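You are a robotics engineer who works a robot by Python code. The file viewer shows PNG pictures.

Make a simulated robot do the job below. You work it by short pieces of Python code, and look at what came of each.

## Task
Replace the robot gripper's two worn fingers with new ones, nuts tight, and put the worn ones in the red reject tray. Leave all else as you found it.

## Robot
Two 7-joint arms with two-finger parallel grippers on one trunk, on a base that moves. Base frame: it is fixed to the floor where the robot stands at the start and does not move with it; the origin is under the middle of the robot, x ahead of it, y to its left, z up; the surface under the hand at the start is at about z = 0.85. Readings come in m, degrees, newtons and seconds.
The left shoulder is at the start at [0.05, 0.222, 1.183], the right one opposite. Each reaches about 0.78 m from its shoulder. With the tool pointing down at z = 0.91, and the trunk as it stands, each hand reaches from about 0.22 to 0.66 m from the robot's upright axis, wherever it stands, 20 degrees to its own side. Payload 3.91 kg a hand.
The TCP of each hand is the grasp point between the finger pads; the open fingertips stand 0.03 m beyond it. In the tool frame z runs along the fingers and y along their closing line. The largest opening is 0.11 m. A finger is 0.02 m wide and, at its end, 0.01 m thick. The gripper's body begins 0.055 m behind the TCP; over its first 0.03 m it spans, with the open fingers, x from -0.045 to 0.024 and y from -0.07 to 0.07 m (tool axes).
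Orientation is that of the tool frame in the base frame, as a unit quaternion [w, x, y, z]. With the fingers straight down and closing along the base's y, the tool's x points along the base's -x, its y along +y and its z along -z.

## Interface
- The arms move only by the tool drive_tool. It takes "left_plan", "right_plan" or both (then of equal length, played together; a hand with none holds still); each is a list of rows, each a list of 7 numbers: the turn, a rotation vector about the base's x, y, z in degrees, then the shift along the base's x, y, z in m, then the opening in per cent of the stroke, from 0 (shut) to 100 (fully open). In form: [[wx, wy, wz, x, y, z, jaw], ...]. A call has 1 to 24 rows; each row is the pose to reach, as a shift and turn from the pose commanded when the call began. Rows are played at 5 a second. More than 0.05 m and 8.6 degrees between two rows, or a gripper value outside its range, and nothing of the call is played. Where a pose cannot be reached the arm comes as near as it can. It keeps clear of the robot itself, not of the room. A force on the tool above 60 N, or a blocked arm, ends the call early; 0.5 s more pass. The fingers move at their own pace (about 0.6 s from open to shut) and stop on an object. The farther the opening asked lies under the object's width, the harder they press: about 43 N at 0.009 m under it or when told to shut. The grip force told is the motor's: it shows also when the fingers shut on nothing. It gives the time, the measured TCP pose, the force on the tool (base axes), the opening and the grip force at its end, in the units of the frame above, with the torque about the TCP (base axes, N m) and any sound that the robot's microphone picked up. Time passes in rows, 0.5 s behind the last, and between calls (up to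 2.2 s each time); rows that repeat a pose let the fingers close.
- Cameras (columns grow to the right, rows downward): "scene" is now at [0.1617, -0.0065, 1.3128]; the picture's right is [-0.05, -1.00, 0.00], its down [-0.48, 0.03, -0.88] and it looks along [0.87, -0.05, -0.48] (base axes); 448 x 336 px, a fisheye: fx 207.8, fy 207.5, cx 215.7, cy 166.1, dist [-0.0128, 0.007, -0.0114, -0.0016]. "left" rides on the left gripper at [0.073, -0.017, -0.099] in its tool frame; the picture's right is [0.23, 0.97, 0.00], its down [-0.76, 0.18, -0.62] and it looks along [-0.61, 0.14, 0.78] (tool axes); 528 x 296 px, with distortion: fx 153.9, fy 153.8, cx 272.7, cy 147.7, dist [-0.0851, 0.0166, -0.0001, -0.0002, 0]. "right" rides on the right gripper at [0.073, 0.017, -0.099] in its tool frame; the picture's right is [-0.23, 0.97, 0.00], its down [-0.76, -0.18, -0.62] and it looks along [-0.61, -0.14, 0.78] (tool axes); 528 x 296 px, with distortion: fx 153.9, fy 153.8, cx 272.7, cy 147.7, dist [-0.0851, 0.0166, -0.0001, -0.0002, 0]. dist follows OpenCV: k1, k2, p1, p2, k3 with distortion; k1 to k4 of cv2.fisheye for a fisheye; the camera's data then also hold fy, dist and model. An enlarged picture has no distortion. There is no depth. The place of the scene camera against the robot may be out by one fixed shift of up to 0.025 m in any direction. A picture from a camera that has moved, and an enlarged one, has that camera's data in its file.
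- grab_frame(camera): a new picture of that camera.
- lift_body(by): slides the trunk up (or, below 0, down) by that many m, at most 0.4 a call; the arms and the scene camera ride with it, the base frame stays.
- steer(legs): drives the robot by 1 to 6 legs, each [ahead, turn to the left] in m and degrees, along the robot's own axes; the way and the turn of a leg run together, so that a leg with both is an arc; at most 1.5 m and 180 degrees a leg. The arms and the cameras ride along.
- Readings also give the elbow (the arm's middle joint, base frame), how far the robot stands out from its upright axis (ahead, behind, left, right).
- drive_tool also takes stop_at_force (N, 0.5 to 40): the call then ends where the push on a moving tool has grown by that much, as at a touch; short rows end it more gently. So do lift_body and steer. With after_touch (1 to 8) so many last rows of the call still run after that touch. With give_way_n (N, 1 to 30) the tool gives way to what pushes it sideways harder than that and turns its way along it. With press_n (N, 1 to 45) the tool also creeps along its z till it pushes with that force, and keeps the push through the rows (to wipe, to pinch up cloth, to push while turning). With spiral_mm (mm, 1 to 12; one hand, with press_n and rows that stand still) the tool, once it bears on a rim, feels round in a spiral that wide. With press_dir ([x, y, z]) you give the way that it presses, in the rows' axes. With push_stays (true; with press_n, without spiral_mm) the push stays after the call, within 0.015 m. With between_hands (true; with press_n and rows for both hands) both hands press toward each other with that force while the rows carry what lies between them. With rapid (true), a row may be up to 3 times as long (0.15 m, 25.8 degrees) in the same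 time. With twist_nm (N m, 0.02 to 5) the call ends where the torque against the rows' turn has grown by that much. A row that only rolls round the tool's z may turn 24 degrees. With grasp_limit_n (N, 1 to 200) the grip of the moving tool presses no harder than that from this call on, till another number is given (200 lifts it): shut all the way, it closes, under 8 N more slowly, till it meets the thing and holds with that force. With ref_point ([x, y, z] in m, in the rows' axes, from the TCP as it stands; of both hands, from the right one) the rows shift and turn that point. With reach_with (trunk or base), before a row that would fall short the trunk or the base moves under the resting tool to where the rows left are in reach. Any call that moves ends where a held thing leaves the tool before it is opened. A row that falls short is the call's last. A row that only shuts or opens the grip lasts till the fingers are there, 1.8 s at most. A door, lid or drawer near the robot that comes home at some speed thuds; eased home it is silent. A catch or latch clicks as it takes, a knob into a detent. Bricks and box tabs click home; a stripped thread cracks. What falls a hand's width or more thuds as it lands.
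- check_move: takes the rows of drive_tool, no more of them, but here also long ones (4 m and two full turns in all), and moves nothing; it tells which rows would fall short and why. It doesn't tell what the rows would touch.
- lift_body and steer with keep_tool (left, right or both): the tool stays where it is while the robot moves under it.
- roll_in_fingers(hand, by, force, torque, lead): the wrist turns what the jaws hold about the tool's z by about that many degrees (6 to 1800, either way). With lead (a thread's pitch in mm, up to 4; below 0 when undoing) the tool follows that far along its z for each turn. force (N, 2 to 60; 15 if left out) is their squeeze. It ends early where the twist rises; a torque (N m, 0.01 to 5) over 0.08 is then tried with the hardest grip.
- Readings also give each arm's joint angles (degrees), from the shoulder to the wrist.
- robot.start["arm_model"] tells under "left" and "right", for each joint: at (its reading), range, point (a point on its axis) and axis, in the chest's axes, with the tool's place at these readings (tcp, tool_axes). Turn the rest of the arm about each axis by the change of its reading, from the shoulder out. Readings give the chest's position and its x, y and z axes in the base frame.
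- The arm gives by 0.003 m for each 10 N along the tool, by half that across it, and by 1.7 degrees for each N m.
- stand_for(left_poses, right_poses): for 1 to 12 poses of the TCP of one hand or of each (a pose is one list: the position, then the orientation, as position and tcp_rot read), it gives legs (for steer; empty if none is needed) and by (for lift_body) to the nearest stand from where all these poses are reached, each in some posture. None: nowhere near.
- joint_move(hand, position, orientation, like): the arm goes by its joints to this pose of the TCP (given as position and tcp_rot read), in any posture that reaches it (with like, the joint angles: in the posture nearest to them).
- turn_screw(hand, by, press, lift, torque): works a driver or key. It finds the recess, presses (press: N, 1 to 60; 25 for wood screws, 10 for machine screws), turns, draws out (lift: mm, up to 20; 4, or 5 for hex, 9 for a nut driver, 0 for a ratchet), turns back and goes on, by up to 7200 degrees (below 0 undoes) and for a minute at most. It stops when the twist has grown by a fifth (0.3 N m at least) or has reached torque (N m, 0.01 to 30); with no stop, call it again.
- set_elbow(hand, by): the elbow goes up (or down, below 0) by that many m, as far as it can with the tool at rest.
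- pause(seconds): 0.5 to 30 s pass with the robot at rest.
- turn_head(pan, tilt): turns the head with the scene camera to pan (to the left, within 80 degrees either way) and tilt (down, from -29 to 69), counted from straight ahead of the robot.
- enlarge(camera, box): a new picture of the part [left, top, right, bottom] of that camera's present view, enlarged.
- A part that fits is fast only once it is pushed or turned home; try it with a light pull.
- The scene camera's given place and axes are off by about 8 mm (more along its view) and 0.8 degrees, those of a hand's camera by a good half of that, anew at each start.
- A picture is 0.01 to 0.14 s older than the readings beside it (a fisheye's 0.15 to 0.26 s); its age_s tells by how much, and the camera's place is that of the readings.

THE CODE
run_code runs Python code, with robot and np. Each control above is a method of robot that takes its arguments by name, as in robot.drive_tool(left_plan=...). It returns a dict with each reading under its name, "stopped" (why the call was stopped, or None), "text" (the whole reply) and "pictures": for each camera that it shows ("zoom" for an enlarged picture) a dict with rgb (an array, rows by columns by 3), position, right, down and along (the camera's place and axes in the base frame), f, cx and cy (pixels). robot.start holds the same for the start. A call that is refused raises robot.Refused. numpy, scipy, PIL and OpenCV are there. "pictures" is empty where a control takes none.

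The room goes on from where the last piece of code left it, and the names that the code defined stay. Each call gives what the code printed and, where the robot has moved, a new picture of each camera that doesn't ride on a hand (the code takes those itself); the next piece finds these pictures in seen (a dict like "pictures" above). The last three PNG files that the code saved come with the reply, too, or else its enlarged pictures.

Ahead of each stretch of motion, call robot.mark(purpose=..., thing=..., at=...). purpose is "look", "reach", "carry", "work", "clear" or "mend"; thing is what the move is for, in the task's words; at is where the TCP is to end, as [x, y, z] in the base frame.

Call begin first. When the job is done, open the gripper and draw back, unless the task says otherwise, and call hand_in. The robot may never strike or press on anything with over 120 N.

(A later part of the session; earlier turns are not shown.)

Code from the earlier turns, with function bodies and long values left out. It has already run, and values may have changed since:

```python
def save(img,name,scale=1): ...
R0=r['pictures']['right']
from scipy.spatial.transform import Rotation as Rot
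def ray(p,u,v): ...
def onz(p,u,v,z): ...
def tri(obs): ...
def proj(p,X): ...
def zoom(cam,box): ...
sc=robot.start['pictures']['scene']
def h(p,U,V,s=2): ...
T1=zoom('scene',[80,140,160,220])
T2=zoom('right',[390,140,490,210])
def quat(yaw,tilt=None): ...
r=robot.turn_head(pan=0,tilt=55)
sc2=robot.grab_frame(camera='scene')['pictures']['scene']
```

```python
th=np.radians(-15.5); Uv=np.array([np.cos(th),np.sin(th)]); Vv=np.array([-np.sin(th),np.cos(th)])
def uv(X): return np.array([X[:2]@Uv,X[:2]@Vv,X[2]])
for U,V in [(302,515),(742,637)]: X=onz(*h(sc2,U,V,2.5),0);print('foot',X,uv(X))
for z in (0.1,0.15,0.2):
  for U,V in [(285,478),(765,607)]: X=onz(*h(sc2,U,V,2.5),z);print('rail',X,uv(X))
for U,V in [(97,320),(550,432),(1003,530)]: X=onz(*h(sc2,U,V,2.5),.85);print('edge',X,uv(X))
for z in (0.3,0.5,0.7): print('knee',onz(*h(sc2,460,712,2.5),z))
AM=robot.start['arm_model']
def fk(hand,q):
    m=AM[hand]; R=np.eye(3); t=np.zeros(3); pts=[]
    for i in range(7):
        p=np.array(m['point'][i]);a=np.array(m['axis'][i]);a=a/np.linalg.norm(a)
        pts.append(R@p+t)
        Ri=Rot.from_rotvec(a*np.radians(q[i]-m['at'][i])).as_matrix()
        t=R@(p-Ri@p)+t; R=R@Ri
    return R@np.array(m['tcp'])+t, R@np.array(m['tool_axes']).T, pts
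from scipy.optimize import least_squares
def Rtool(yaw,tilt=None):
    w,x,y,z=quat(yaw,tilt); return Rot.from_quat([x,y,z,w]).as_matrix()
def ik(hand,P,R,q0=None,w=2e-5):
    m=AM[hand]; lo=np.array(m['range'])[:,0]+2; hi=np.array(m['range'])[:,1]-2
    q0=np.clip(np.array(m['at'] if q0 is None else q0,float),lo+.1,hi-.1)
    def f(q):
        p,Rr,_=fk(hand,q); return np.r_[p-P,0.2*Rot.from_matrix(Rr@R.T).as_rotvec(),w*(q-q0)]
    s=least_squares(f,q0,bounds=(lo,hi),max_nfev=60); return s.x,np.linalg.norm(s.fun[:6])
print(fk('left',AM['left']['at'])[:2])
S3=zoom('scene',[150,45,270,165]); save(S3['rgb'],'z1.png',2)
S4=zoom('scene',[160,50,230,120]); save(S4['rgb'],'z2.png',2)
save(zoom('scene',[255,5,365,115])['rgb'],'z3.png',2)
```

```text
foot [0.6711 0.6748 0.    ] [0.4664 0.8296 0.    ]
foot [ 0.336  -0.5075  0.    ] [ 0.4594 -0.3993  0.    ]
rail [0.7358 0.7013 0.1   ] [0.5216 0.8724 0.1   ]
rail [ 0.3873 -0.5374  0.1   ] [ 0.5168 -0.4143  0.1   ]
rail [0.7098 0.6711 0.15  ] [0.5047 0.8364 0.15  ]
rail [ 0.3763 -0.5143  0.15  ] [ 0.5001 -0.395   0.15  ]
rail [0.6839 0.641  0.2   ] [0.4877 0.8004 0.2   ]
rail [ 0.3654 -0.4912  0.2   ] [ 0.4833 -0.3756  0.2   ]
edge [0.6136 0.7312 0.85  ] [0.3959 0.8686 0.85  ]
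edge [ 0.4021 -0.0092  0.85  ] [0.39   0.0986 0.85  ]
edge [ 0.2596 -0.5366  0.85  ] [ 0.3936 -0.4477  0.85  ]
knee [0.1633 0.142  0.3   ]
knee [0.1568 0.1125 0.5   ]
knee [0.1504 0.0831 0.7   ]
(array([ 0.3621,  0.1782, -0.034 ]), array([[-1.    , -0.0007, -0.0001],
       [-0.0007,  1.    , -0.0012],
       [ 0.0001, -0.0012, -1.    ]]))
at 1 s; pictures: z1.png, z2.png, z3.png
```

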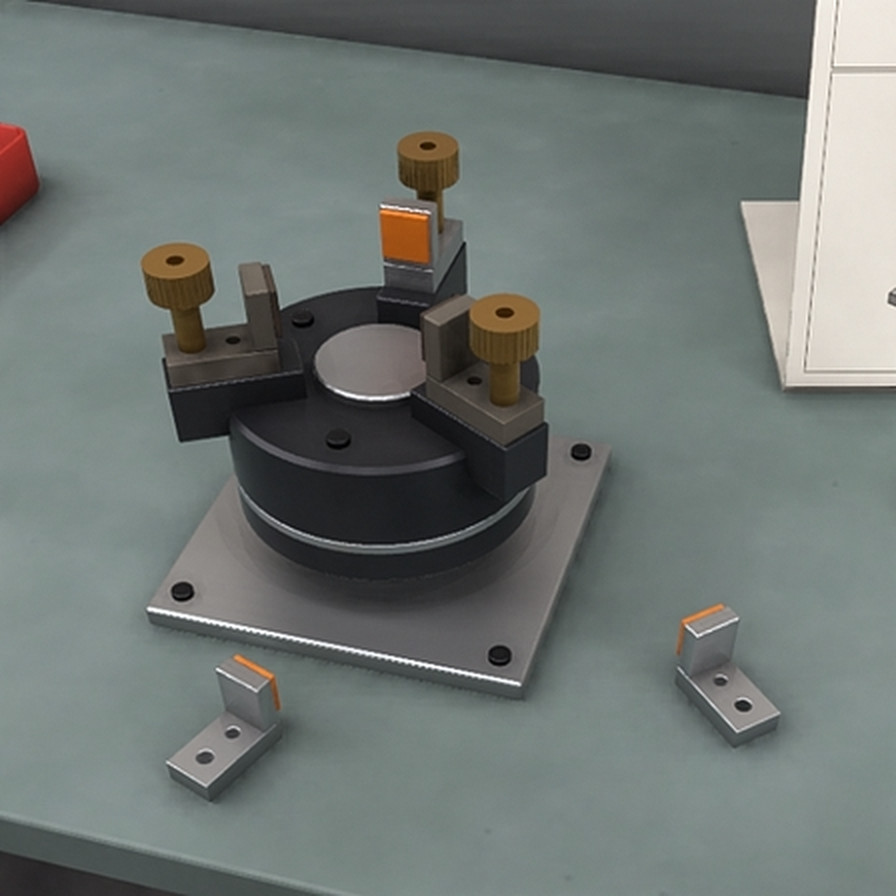

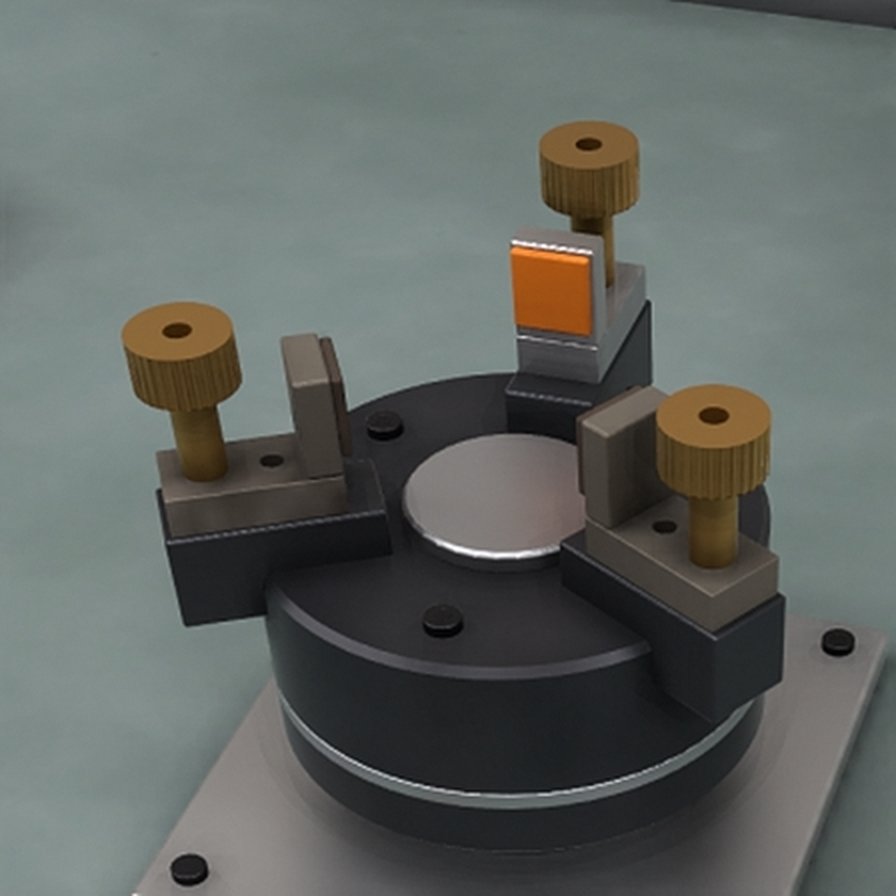

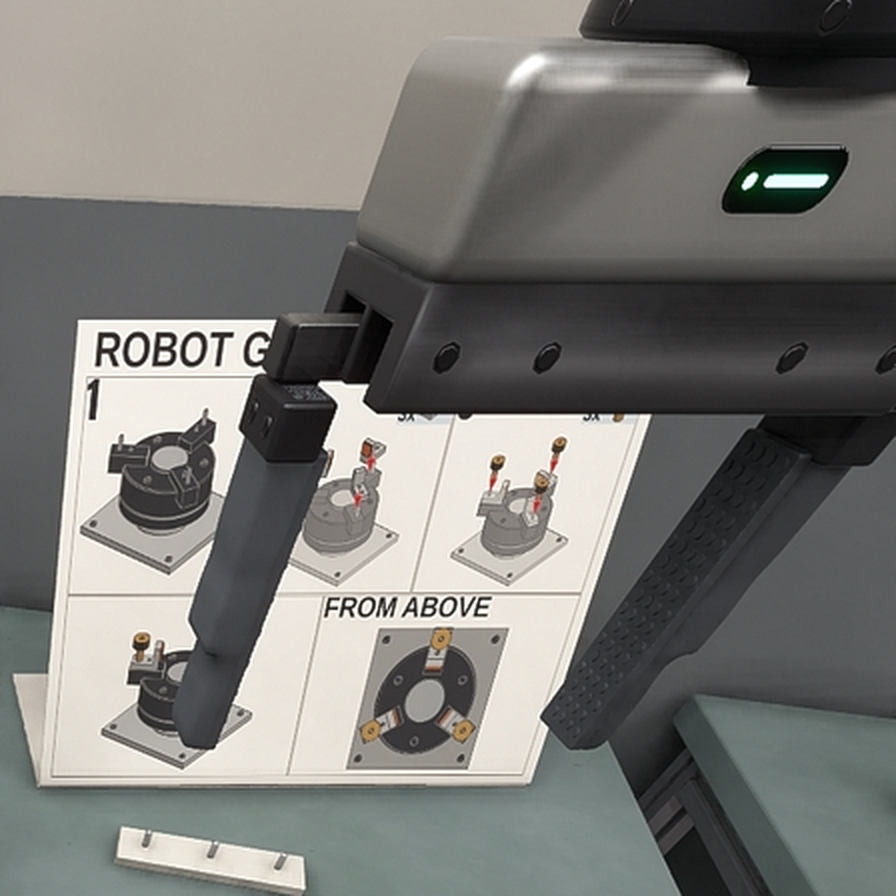

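```python
def W(u,v): return u*Uv+v*Vv
def rel(P,yaw,st,cz):
    x,y,hd=st; Rb=Rot.from_euler('z',hd,degrees=True).as_matrix()
    return Rb.T@(np.array(P)-np.array([x,y,cz])),yaw-hd
tasks=[('left','A',[0.49,0.11,0.885],-36),('left','B',[0.517,-0.085,0.885],30),('left','jL',[0.607,0.10,0.98],-75),('left','jR',[0.583,0.008,0.98],45),
('left','jLup',[0.607,0.10,1.05],-75),('left','jRup',[0.583,0.008,1.05],45),('left','tray',[0.865,0.375,0.895],-30),('left','trayup',[0.865,0.375,0.97],-30),
('right','nL',[0.60,0.13,1.01],-30),('right','nR',[0.565,-0.01,1.01],-30),('right','nLup',[0.60,0.13,1.07],-30)]
for u0,v0,hd,cz in [(0.16,0.27,-25,1.183),(0.16,0.27,-15,1.183),(0.16,0.27,-35,1.183),(0.16,0.30,-25,1.183),(0.16,0.24,-25,1.183),(0.19,0.27,-25,1.183),(0.16,0.27,-25,1.22)]:
    st=(*W(u0,v0),hd); print(u0,v0,hd,cz,np.round(st,3))
    for hand,n,P,yaw in tasks:
        p,yw=rel(P,yaw,st,cz); q,e=ik(hand,p,Rtool(yw))
        print('   ',hand,n,np.round(q),round(e,4))
```

```text
0.16 0.27 -25 1.183 [  0.226   0.217 -25.   ]
    left A [  72.   19.  -96.  119. -111.   88.  -90.] 0.0
    left B [  76.  -15.  -94.   64. -102.   83.  -45.] 0.0
    left jL [  86.   26.  -87.  106.  -94.   92. -150.] 0.0
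    left jR [ 85.   8. -87.  89. -95.  92. -29.] 0.0
    left jLup [  92.   25.  -81.  105.  -86.   99. -150.] 0.0
    left jRup [ 95.   7. -85.  88. -85.  95. -29.] 0.0
    left tray [  82.   55.  -97.   69.  -90.   75. -170.] 0.005
    left trayup [  89.   57.  -92.   72.  -90.   86. -170.] 0.003
    right nL [ 97.   1. -94.  90. -83.  86. -87.] 0.0
    right nR [ 96.  27. -94. 105. -85.  88. -97.] 0.0
    right nLup [103.   1. -90.  88. -77.  91. -88.] 0.0
0.16 0.27 -15 1.183 [  0.226   0.217 -15.   ]
    left A [  73.    9.  -97.  111. -109.   87.  -97.] 0.0
    left B [  71.  -21.  -90.   63. -110.   84.  -51.] 0.0219
    left jL [  87.   13.  -89.   96.  -93.   91. -157.] 0.0
    left jR [ 87.  -6. -89.  78. -93.  91. -37.] 0.0
    left jLup [  93.   12.  -82.   95.  -87.   98. -157.] 0.0
    left jRup [ 96.  -6. -86.  76. -85.  94. -37.] 0.0
    left tray [  84.   38. -100.   60.  -90.   75. -170.] 0.0163
    left trayup [  90.   40.  -94.   62.  -90.   85. -170.] 0.0143
    right nL [ 96.  14. -94. 100. -84.  87. -79.] 0.0
    right nR [ 96.  41. -94. 115. -86.  88. -91.] 0.0
    right nLup [103.  14. -91.  98. -77.  91. -81.] 0.0
0.16 0.27 -35 1.183 [  0.226   0.217 -35.   ]
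    left A [  70.   29.  -95.  127. -113.   89.  -83.] 0.0
    left B [  74.   -1.  -91.   77. -105.   85.  -36.] 0.0
    left jL [  84.   40.  -86.  116.  -94.   92. -144.] 0.0
    left jR [ 84.  21. -85. 100. -95.  94. -22.] 0.0
    left jLup [  90.   39.  -79.  115.  -85.  100. -143.] 0.0
    left jRup [ 94.  21. -84.  99. -85.  96. -22.] 0.0
    left tray [  75.   73.  -90.   78.  -91.   76. -170.] 0.0
    left trayup [  84.   75.  -86.   81.  -91.   87. -169.] 0.0
    right nL [ 97. -11. -94.  79. -82.  86. -95.] 0.0
    right nR [  96.   14.  -94.   95.  -85.   87. -104.] 0.0
    right nLup [104. -11. -90.  77. -76.  91. -96.] 0.0
0.16 0.3 -25 1.183 [  0.234   0.246 -25.   ]
    left A [  73.   13.  -96.  114. -110.   88.  -89.] 0.0
    left B [  73.  -21.  -90.   55. -107.   85.  -49.] 0.0028
    left jL [  86.   20.  -88.  101.  -94.   91. -149.] 0.0
    left jR [ 86.   2. -88.  82. -94.  92. -30.] 0.0
    left jLup [  92.   20.  -82.  100.  -86.   98. -149.] 0.0
    left jRup [ 96.   2. -86.  81. -85.  95. -30.] 0.0
    left tray [  77.   53.  -89.   70.  -94.   79. -168.] 0.0
    left trayup [  85.   55.  -86.   73.  -93.   89. -167.] 0.0
    right nL [ 96.   7. -94.  94. -84.  87. -88.] 0.0
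    right nR [  96.   32.  -94.  107.  -86.   88. -101.] 0.0
    right nLup [103.   7. -90.  92. -77.  91. -89.] 0.0
0.16 0.24 -25 1.183 [  0.218   0.189 -25.   ]
    left A [  71.   25.  -96.  124. -112.   88.  -91.] 0.0
    left B [  75.   -8.  -93.   74. -104.   85.  -42.] 0.0
    left jL [  85.   32.  -87.  110.  -94.   92. -152.] 0.0
    left jR [ 85.  13. -86.  95. -95.  93. -29.] 0.0
    left jLup [  91.   31.  -80.  109.  -86.  100. -151.] 0.0
    left jRup [ 95.  13. -85.  94. -85.  96. -29.] 0.0
    left tray [  84.   58. -101.   70.  -90.   73. -170.] 0.0152
    left trayup [  91.   60.  -96.   73.  -90.   84. -170.] 0.0141
    right nL [ 97.  -5. -94.  84. -83.  86. -87.] 0.0
    right nR [ 96.  22. -94. 103. -85.  87. -94.] 0.0
    right nLup [104.  -5. -90.  82. -76.  90. -88.] 0.0
0.19 0.27 -25 1.183 [  0.255   0.209 -25.   ]
    left A [  70.   17.  -97.  123. -113.   90.  -84.] 0.0
    left B [  75.  -15.  -94.   70. -104.   85.  -39.] 0.0
    left jL [  85.   26.  -87.  112.  -94.   92. -144.] 0.0
    left jR [ 85.   8. -87.  95. -95.  93. -23.] 0.0
    left jLup [  91.   25.  -80.  111.  -85.   99. -144.] 0.0
    left jRup [ 96.   7. -85.  94. -84.  95. -23.] 0.0
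    left tray [  76.   61.  -89.   78.  -94.   78. -168.] 0.0
    left trayup [  84.   63.  -86.   81.  -93.   89. -167.] 0.0
    right nL [ 97.   2. -94.  97. -83.  86. -81.] 0.0
    right nR [ 96.  29. -93. 112. -85.  88. -92.] 0.0
    right nLup [104.   2. -90.  95. -76.  90. -83.] 0.0
0.16 0.27 -25 1.22 [  0.226   0.217 -25.   ]
    left A [  68.   19.  -99.  116. -116.   85.  -91.] 0.0
    left B [  71.  -16.  -96.   60. -105.   80.  -47.] 0.0
    left jL [  82.   26.  -91.  105.  -98.   88. -150.] 0.0
    left jR [  80.    8.  -88.   88. -100.   90.  -30.] 0.0
    left jLup [  88.   26.  -84.  106.  -90.   95. -150.] 0.0
    left jRup [ 90.   8. -86.  89. -90.  94. -29.] 0.0
    left tray [  79.   54. -100.   67.  -90.   70. -170.] 0.007
    left trayup [  86.   57.  -95.   71.  -90.   81. -170.] 0.0037
    right nL [ 92.   1. -96.  90. -88.  84. -87.] 0.0
    right nR [ 92.  27. -96. 105. -90.  85. -97.] 0.0
    right nLup [ 99.   1. -92.  89. -81.  88. -87.] 0.0
at 1 s; pictures: none, as the robot has not moved
```

```python
Z=zoom('scene',[120,230,330,336]); save(Z['rgb'],'z1.png',2)
r=robot.stand_for(left_poses=[[0.865,0.375,0.895]+quat(0),[0.517,-0.085,0.885]+quat(30),[0.607,0.10,0.98]+quat(-75),[0.583,0.008,1.05]+quat(45)],right_poses=[[0.6,0.13,1.07]+quat(-30),[0.565,-0.01,1.01]+quat(-30),[0.6,0.13,1.01]+quat(-30),[0.565,-0.01,1.07]+quat(-30)]); print(r['text'])
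save(zoom('scene',[90,180,330,280])['rgb'],'z2.png',2)
```

```text
legs: None
by: None
at 1 s; pictures: scene, z1.png, z2.png
```

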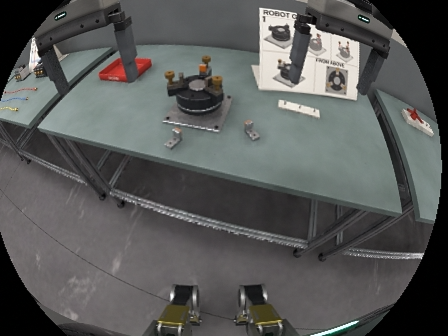

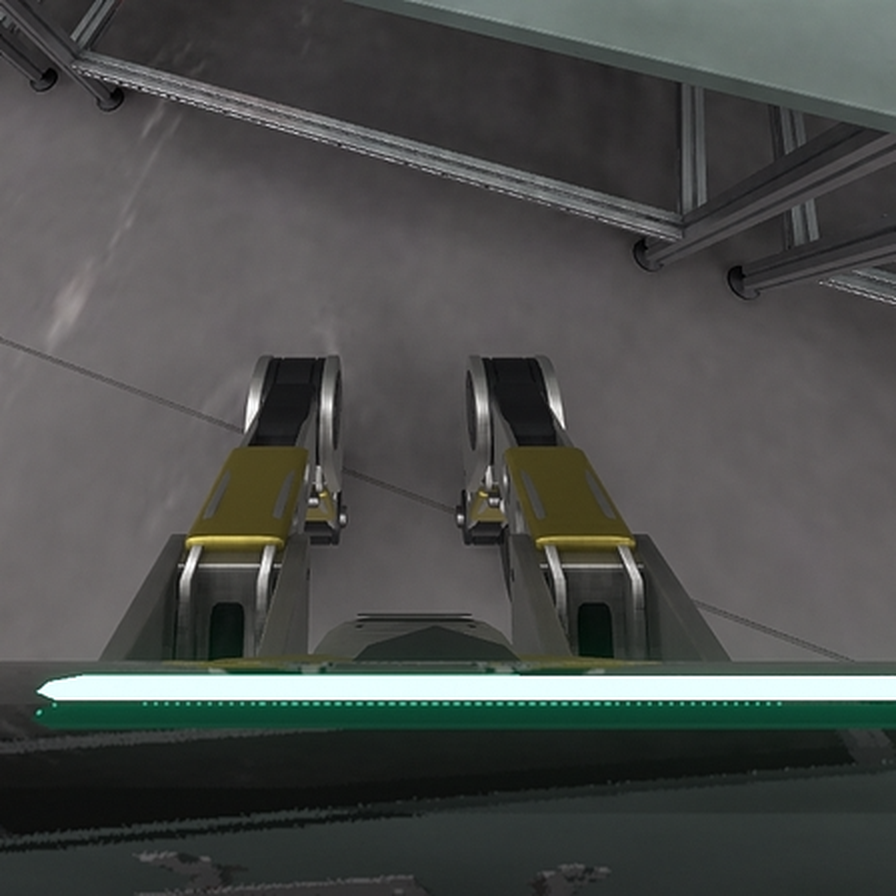

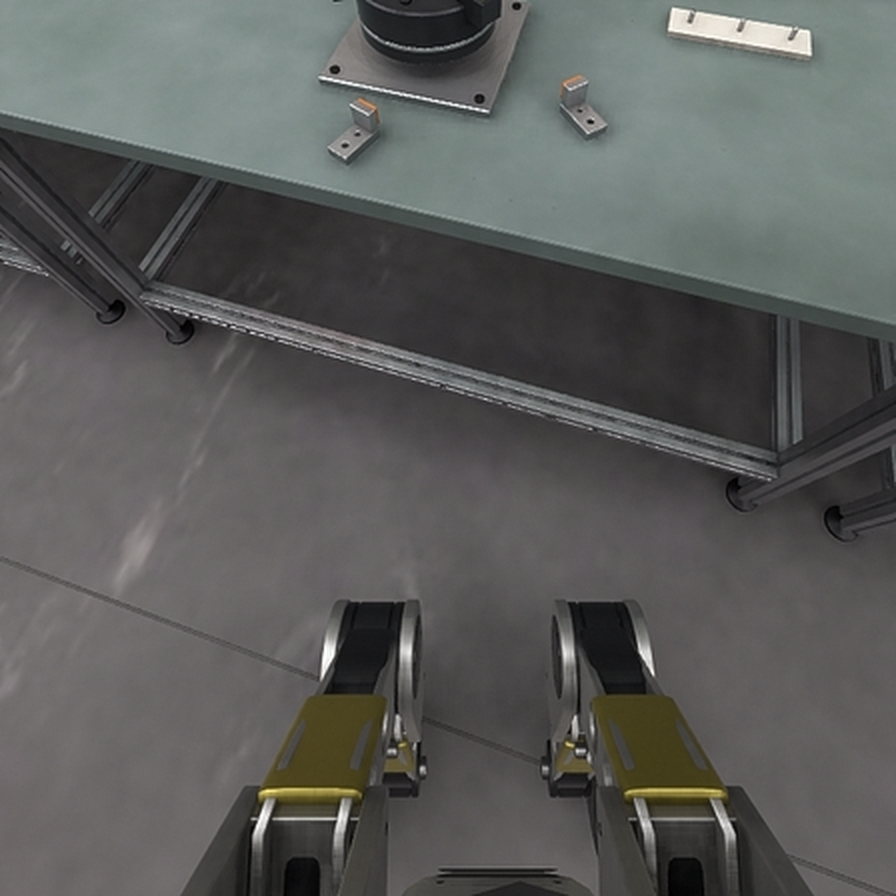

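```python
for z in (0.75,0.85,0.95): print(onz(*h(Z,172,537),z),onz(*h(Z,105,657),z))
robot.mark(purpose='reach',thing='robot gripper on the bench',at=[0.483,-0.095,1.139])
r=robot.steer(legs=[[0,55],[0.239,0],[0.097,-83]]); print(r['text'])
last=r
```

```text
[0.0492 0.1457 0.75  ] [-0.0033  0.1743  0.75  ]
[0.0654 0.1174 0.85  ] [0.0231 0.1403 0.85  ]
[0.0816 0.089  0.95  ] [0.0495 0.1064 0.95  ]
t: 9.1
left_position: [0.6267, 0.2018, 1.149]
left_tcp_rot: [0.0, 0.242, 0.97, 0.0]
left_ft_force: [-0.8, 0.0, 0.6]
left_ft_torque: [-0.03, -0.01, -0.01]
left_opening: 0.1101
left_gripper_force: 0.0
left_joint angles: [101.6, 47.0, -71.9, 114.2, -70.9, 110.3, -108.0]
left_elbow: [0.6547, 0.4685, 1.2348]
right_position: [0.4799, -0.0964, 1.139]
right_tcp_rot: [0.0, 0.242, 0.97, 0.0]
right_ft_force: [0.4, 0.1, 0.3]
right_ft_torque: [-0.03, -0.02, -0.03]
right_opening: 0.1099
right_gripper_force: 0.0
right_joint angles: [109.4, 43.8, -83.9, 112.1, -69.3, 102.3, -108.7]
right_elbow: [0.2658, -0.278, 1.2593]
trunk travel left (down, up): [-0.425, 0.057]
robot x, y, heading: [0.2246, 0.2104, -28.0]
stands out: [0.417, 0.293, 0.493, 0.475]
chest position: [0.2241, 0.2149, 1.1834]
chest axes: [[0.8828, -0.4697, 0.0], [0.4697, 0.8828, -0.0002], [0.0001, 0.0002, 1.0]]
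head pan, tilt: [0.0, 55.1]
at 9 s; pictures: scene
```

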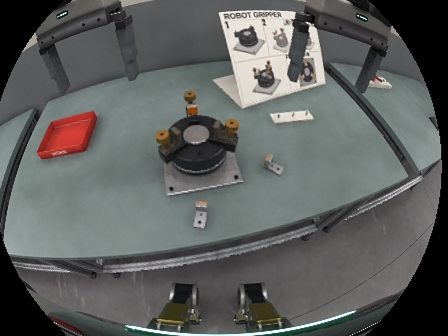

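```python
S5=zoom('scene',[148,85,248,185]); save(S5['rgb'],'z1.png',2)
S6=zoom('scene',[180,135,290,245]); save(S6['rgb'],'z2.png',2)
Lf=robot.grab_frame(camera='left')['pictures']['left']; Rf=robot.grab_frame(camera='right')['pictures']['right']
save(np.vstack([Lf['rgb'],Rf['rgb']]),'z3.png',2)
for p in (S5,Lf,Rf): print({k:v for k,v in p.items() if k!='rgb'})
```

```text
{'position': array([0.3401, 0.1524, 1.2629]), 'right': array([-0.4691, -0.8832,  0.0002]), 'down': array([-0.7242,  0.3845, -0.5724]), 'along': array([ 0.5055, -0.2687, -0.8199]), 'f': 853.1, 'cx': 305.9, 'cy': 366.8, 'age_s': 0.223}
{'position': array([0.5537, 0.2204, 1.2472]), 'right': array([ 0.2577,  0.9662, -0.0004]), 'down': array([ 0.7558, -0.2014,  0.6231]), 'along': array([ 0.6021, -0.1608, -0.7821]), 'f': 153.9, 'cx': 272.7, 'cy': 147.7, 'fy': 153.8, 'dist': array([-0.0851,  0.0166, -0.0001, -0.0002,  0.    ]), 'model': 'radial', 'age_s': 0.045}
{'position': array([ 0.4241, -0.0473,  1.2385]), 'right': array([ 0.6582,  0.7529, -0.    ]), 'down': array([ 0.5888, -0.5148,  0.6232]), 'along': array([ 0.4692, -0.4102, -0.782 ]), 'f': 153.9, 'cx': 272.7, 'cy': 147.7, 'fy': 153.8, 'dist': array([-0.0851,  0.0166, -0.0001, -0.0002,  0.    ]), 'model': 'radial', 'age_s': 0.033}
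at 9 s; pictures: z1.png, z2.png, z3.png
```

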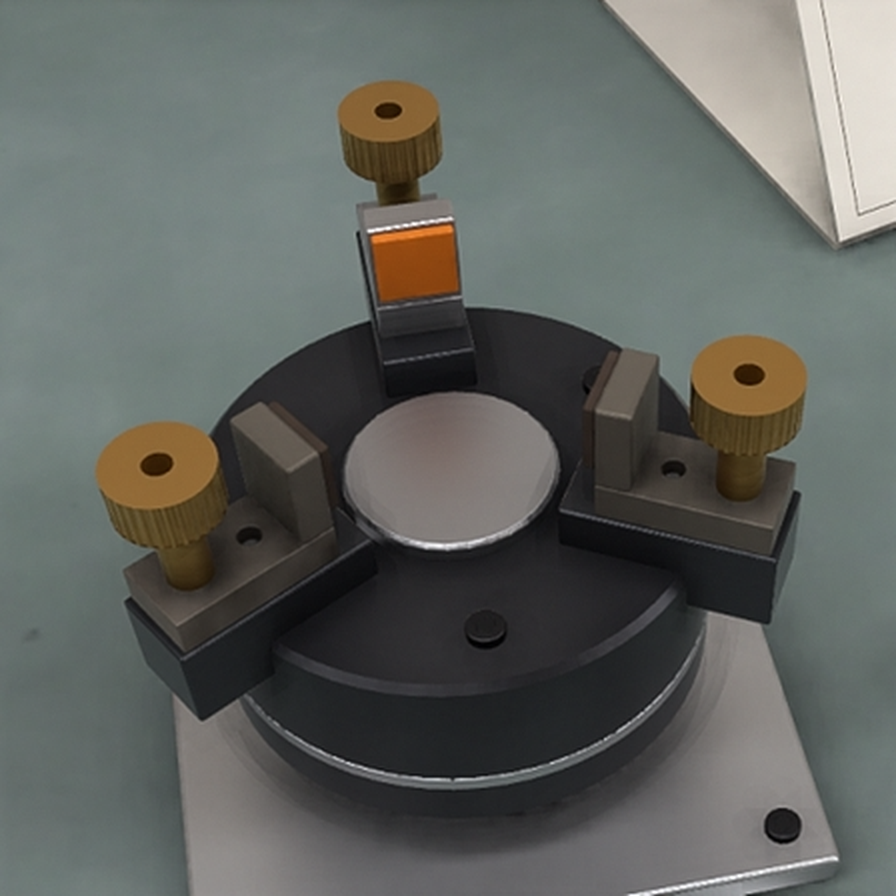

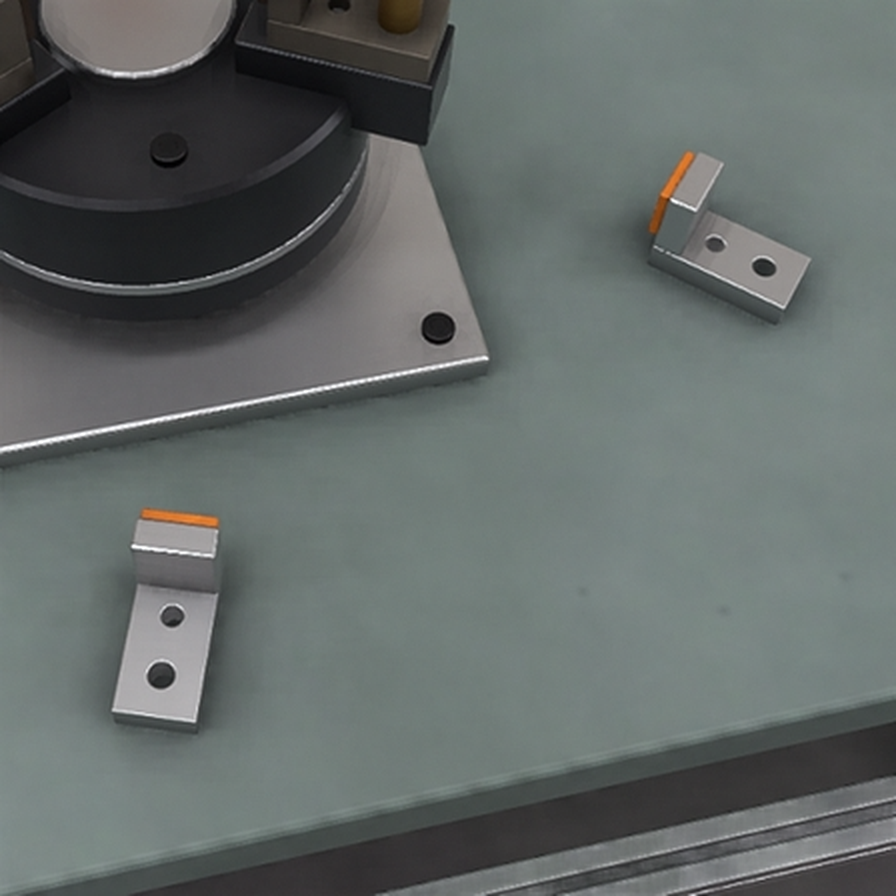

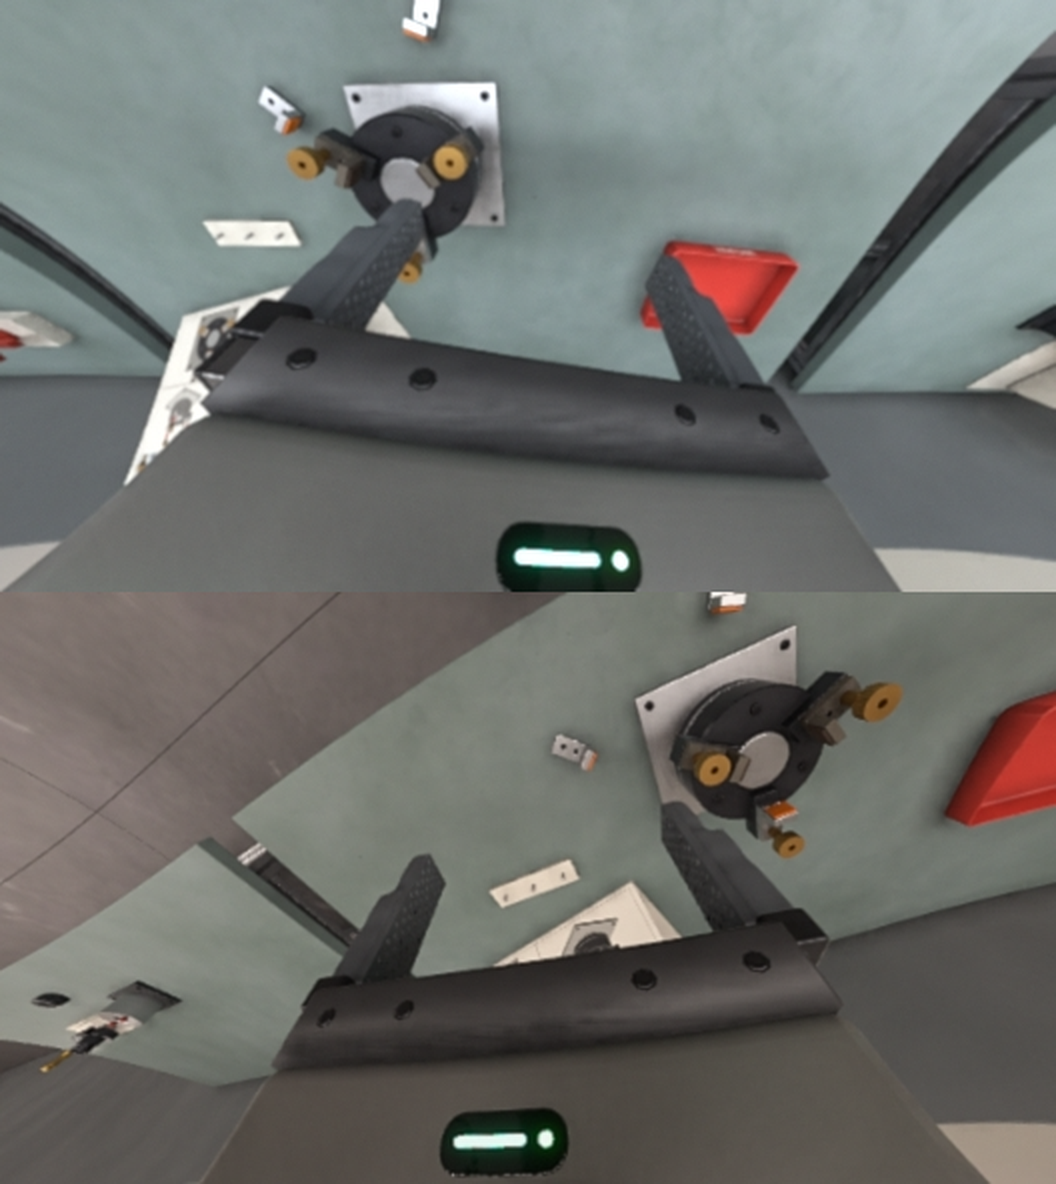

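```python
L2=zoom('left',[120,35,280,125]); save(L2['rgb'],'z1.png',2)
R2=zoom('right',[265,10,465,135]); save(R2['rgb'],'z2.png',2)
S7=zoom('scene',[145,85,295,235]); save(S7['rgb'],'z3.png',2)
```

```text
at 9 s; pictures: z1.png, z2.png, z3.png
```

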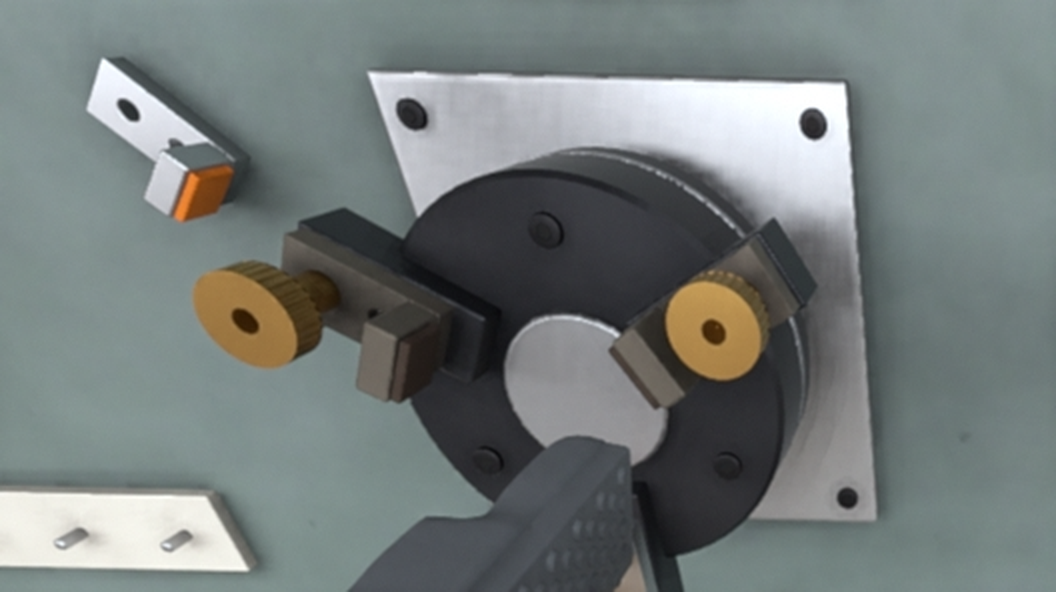

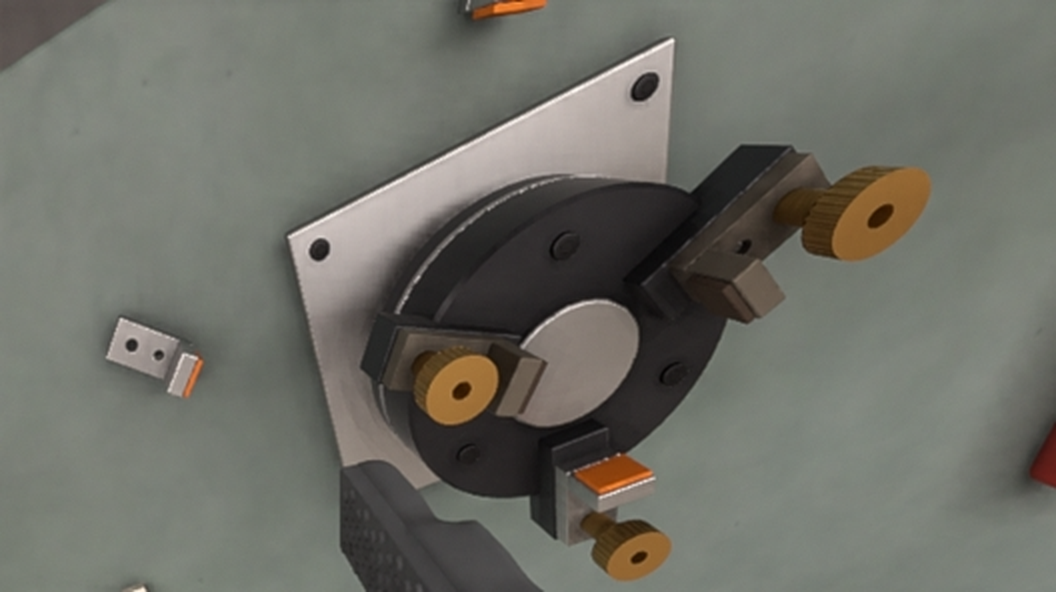

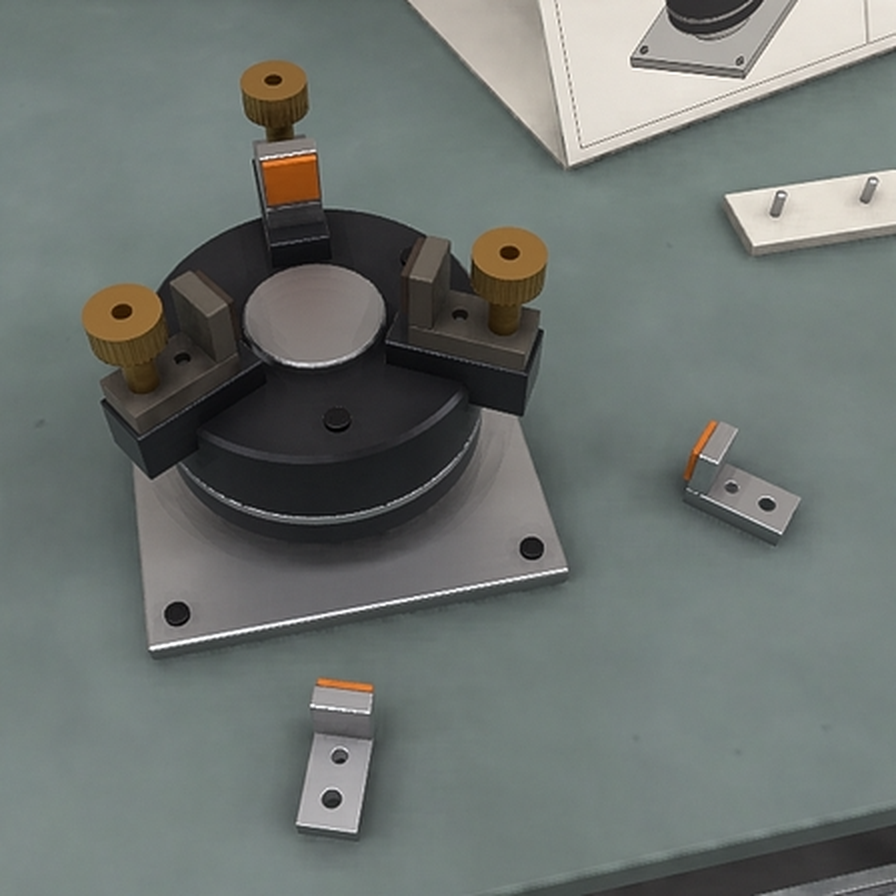

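```python
LH=zoom('left',[130,80,410,230]); save(LH['rgb'],'z1.png',2)
RH=zoom('right',[140,85,420,230]); save(RH['rgb'],'z2.png',2)
SHl=zoom('scene',[30,0,150,100]); SHr=zoom('scene',[280,0,400,100]); save(np.hstack([SHl['rgb'],SHr['rgb']]),'z3.png',2)
st1=last
```

```text
at 9 s; pictures: z1.png, z2.png, z3.png
```

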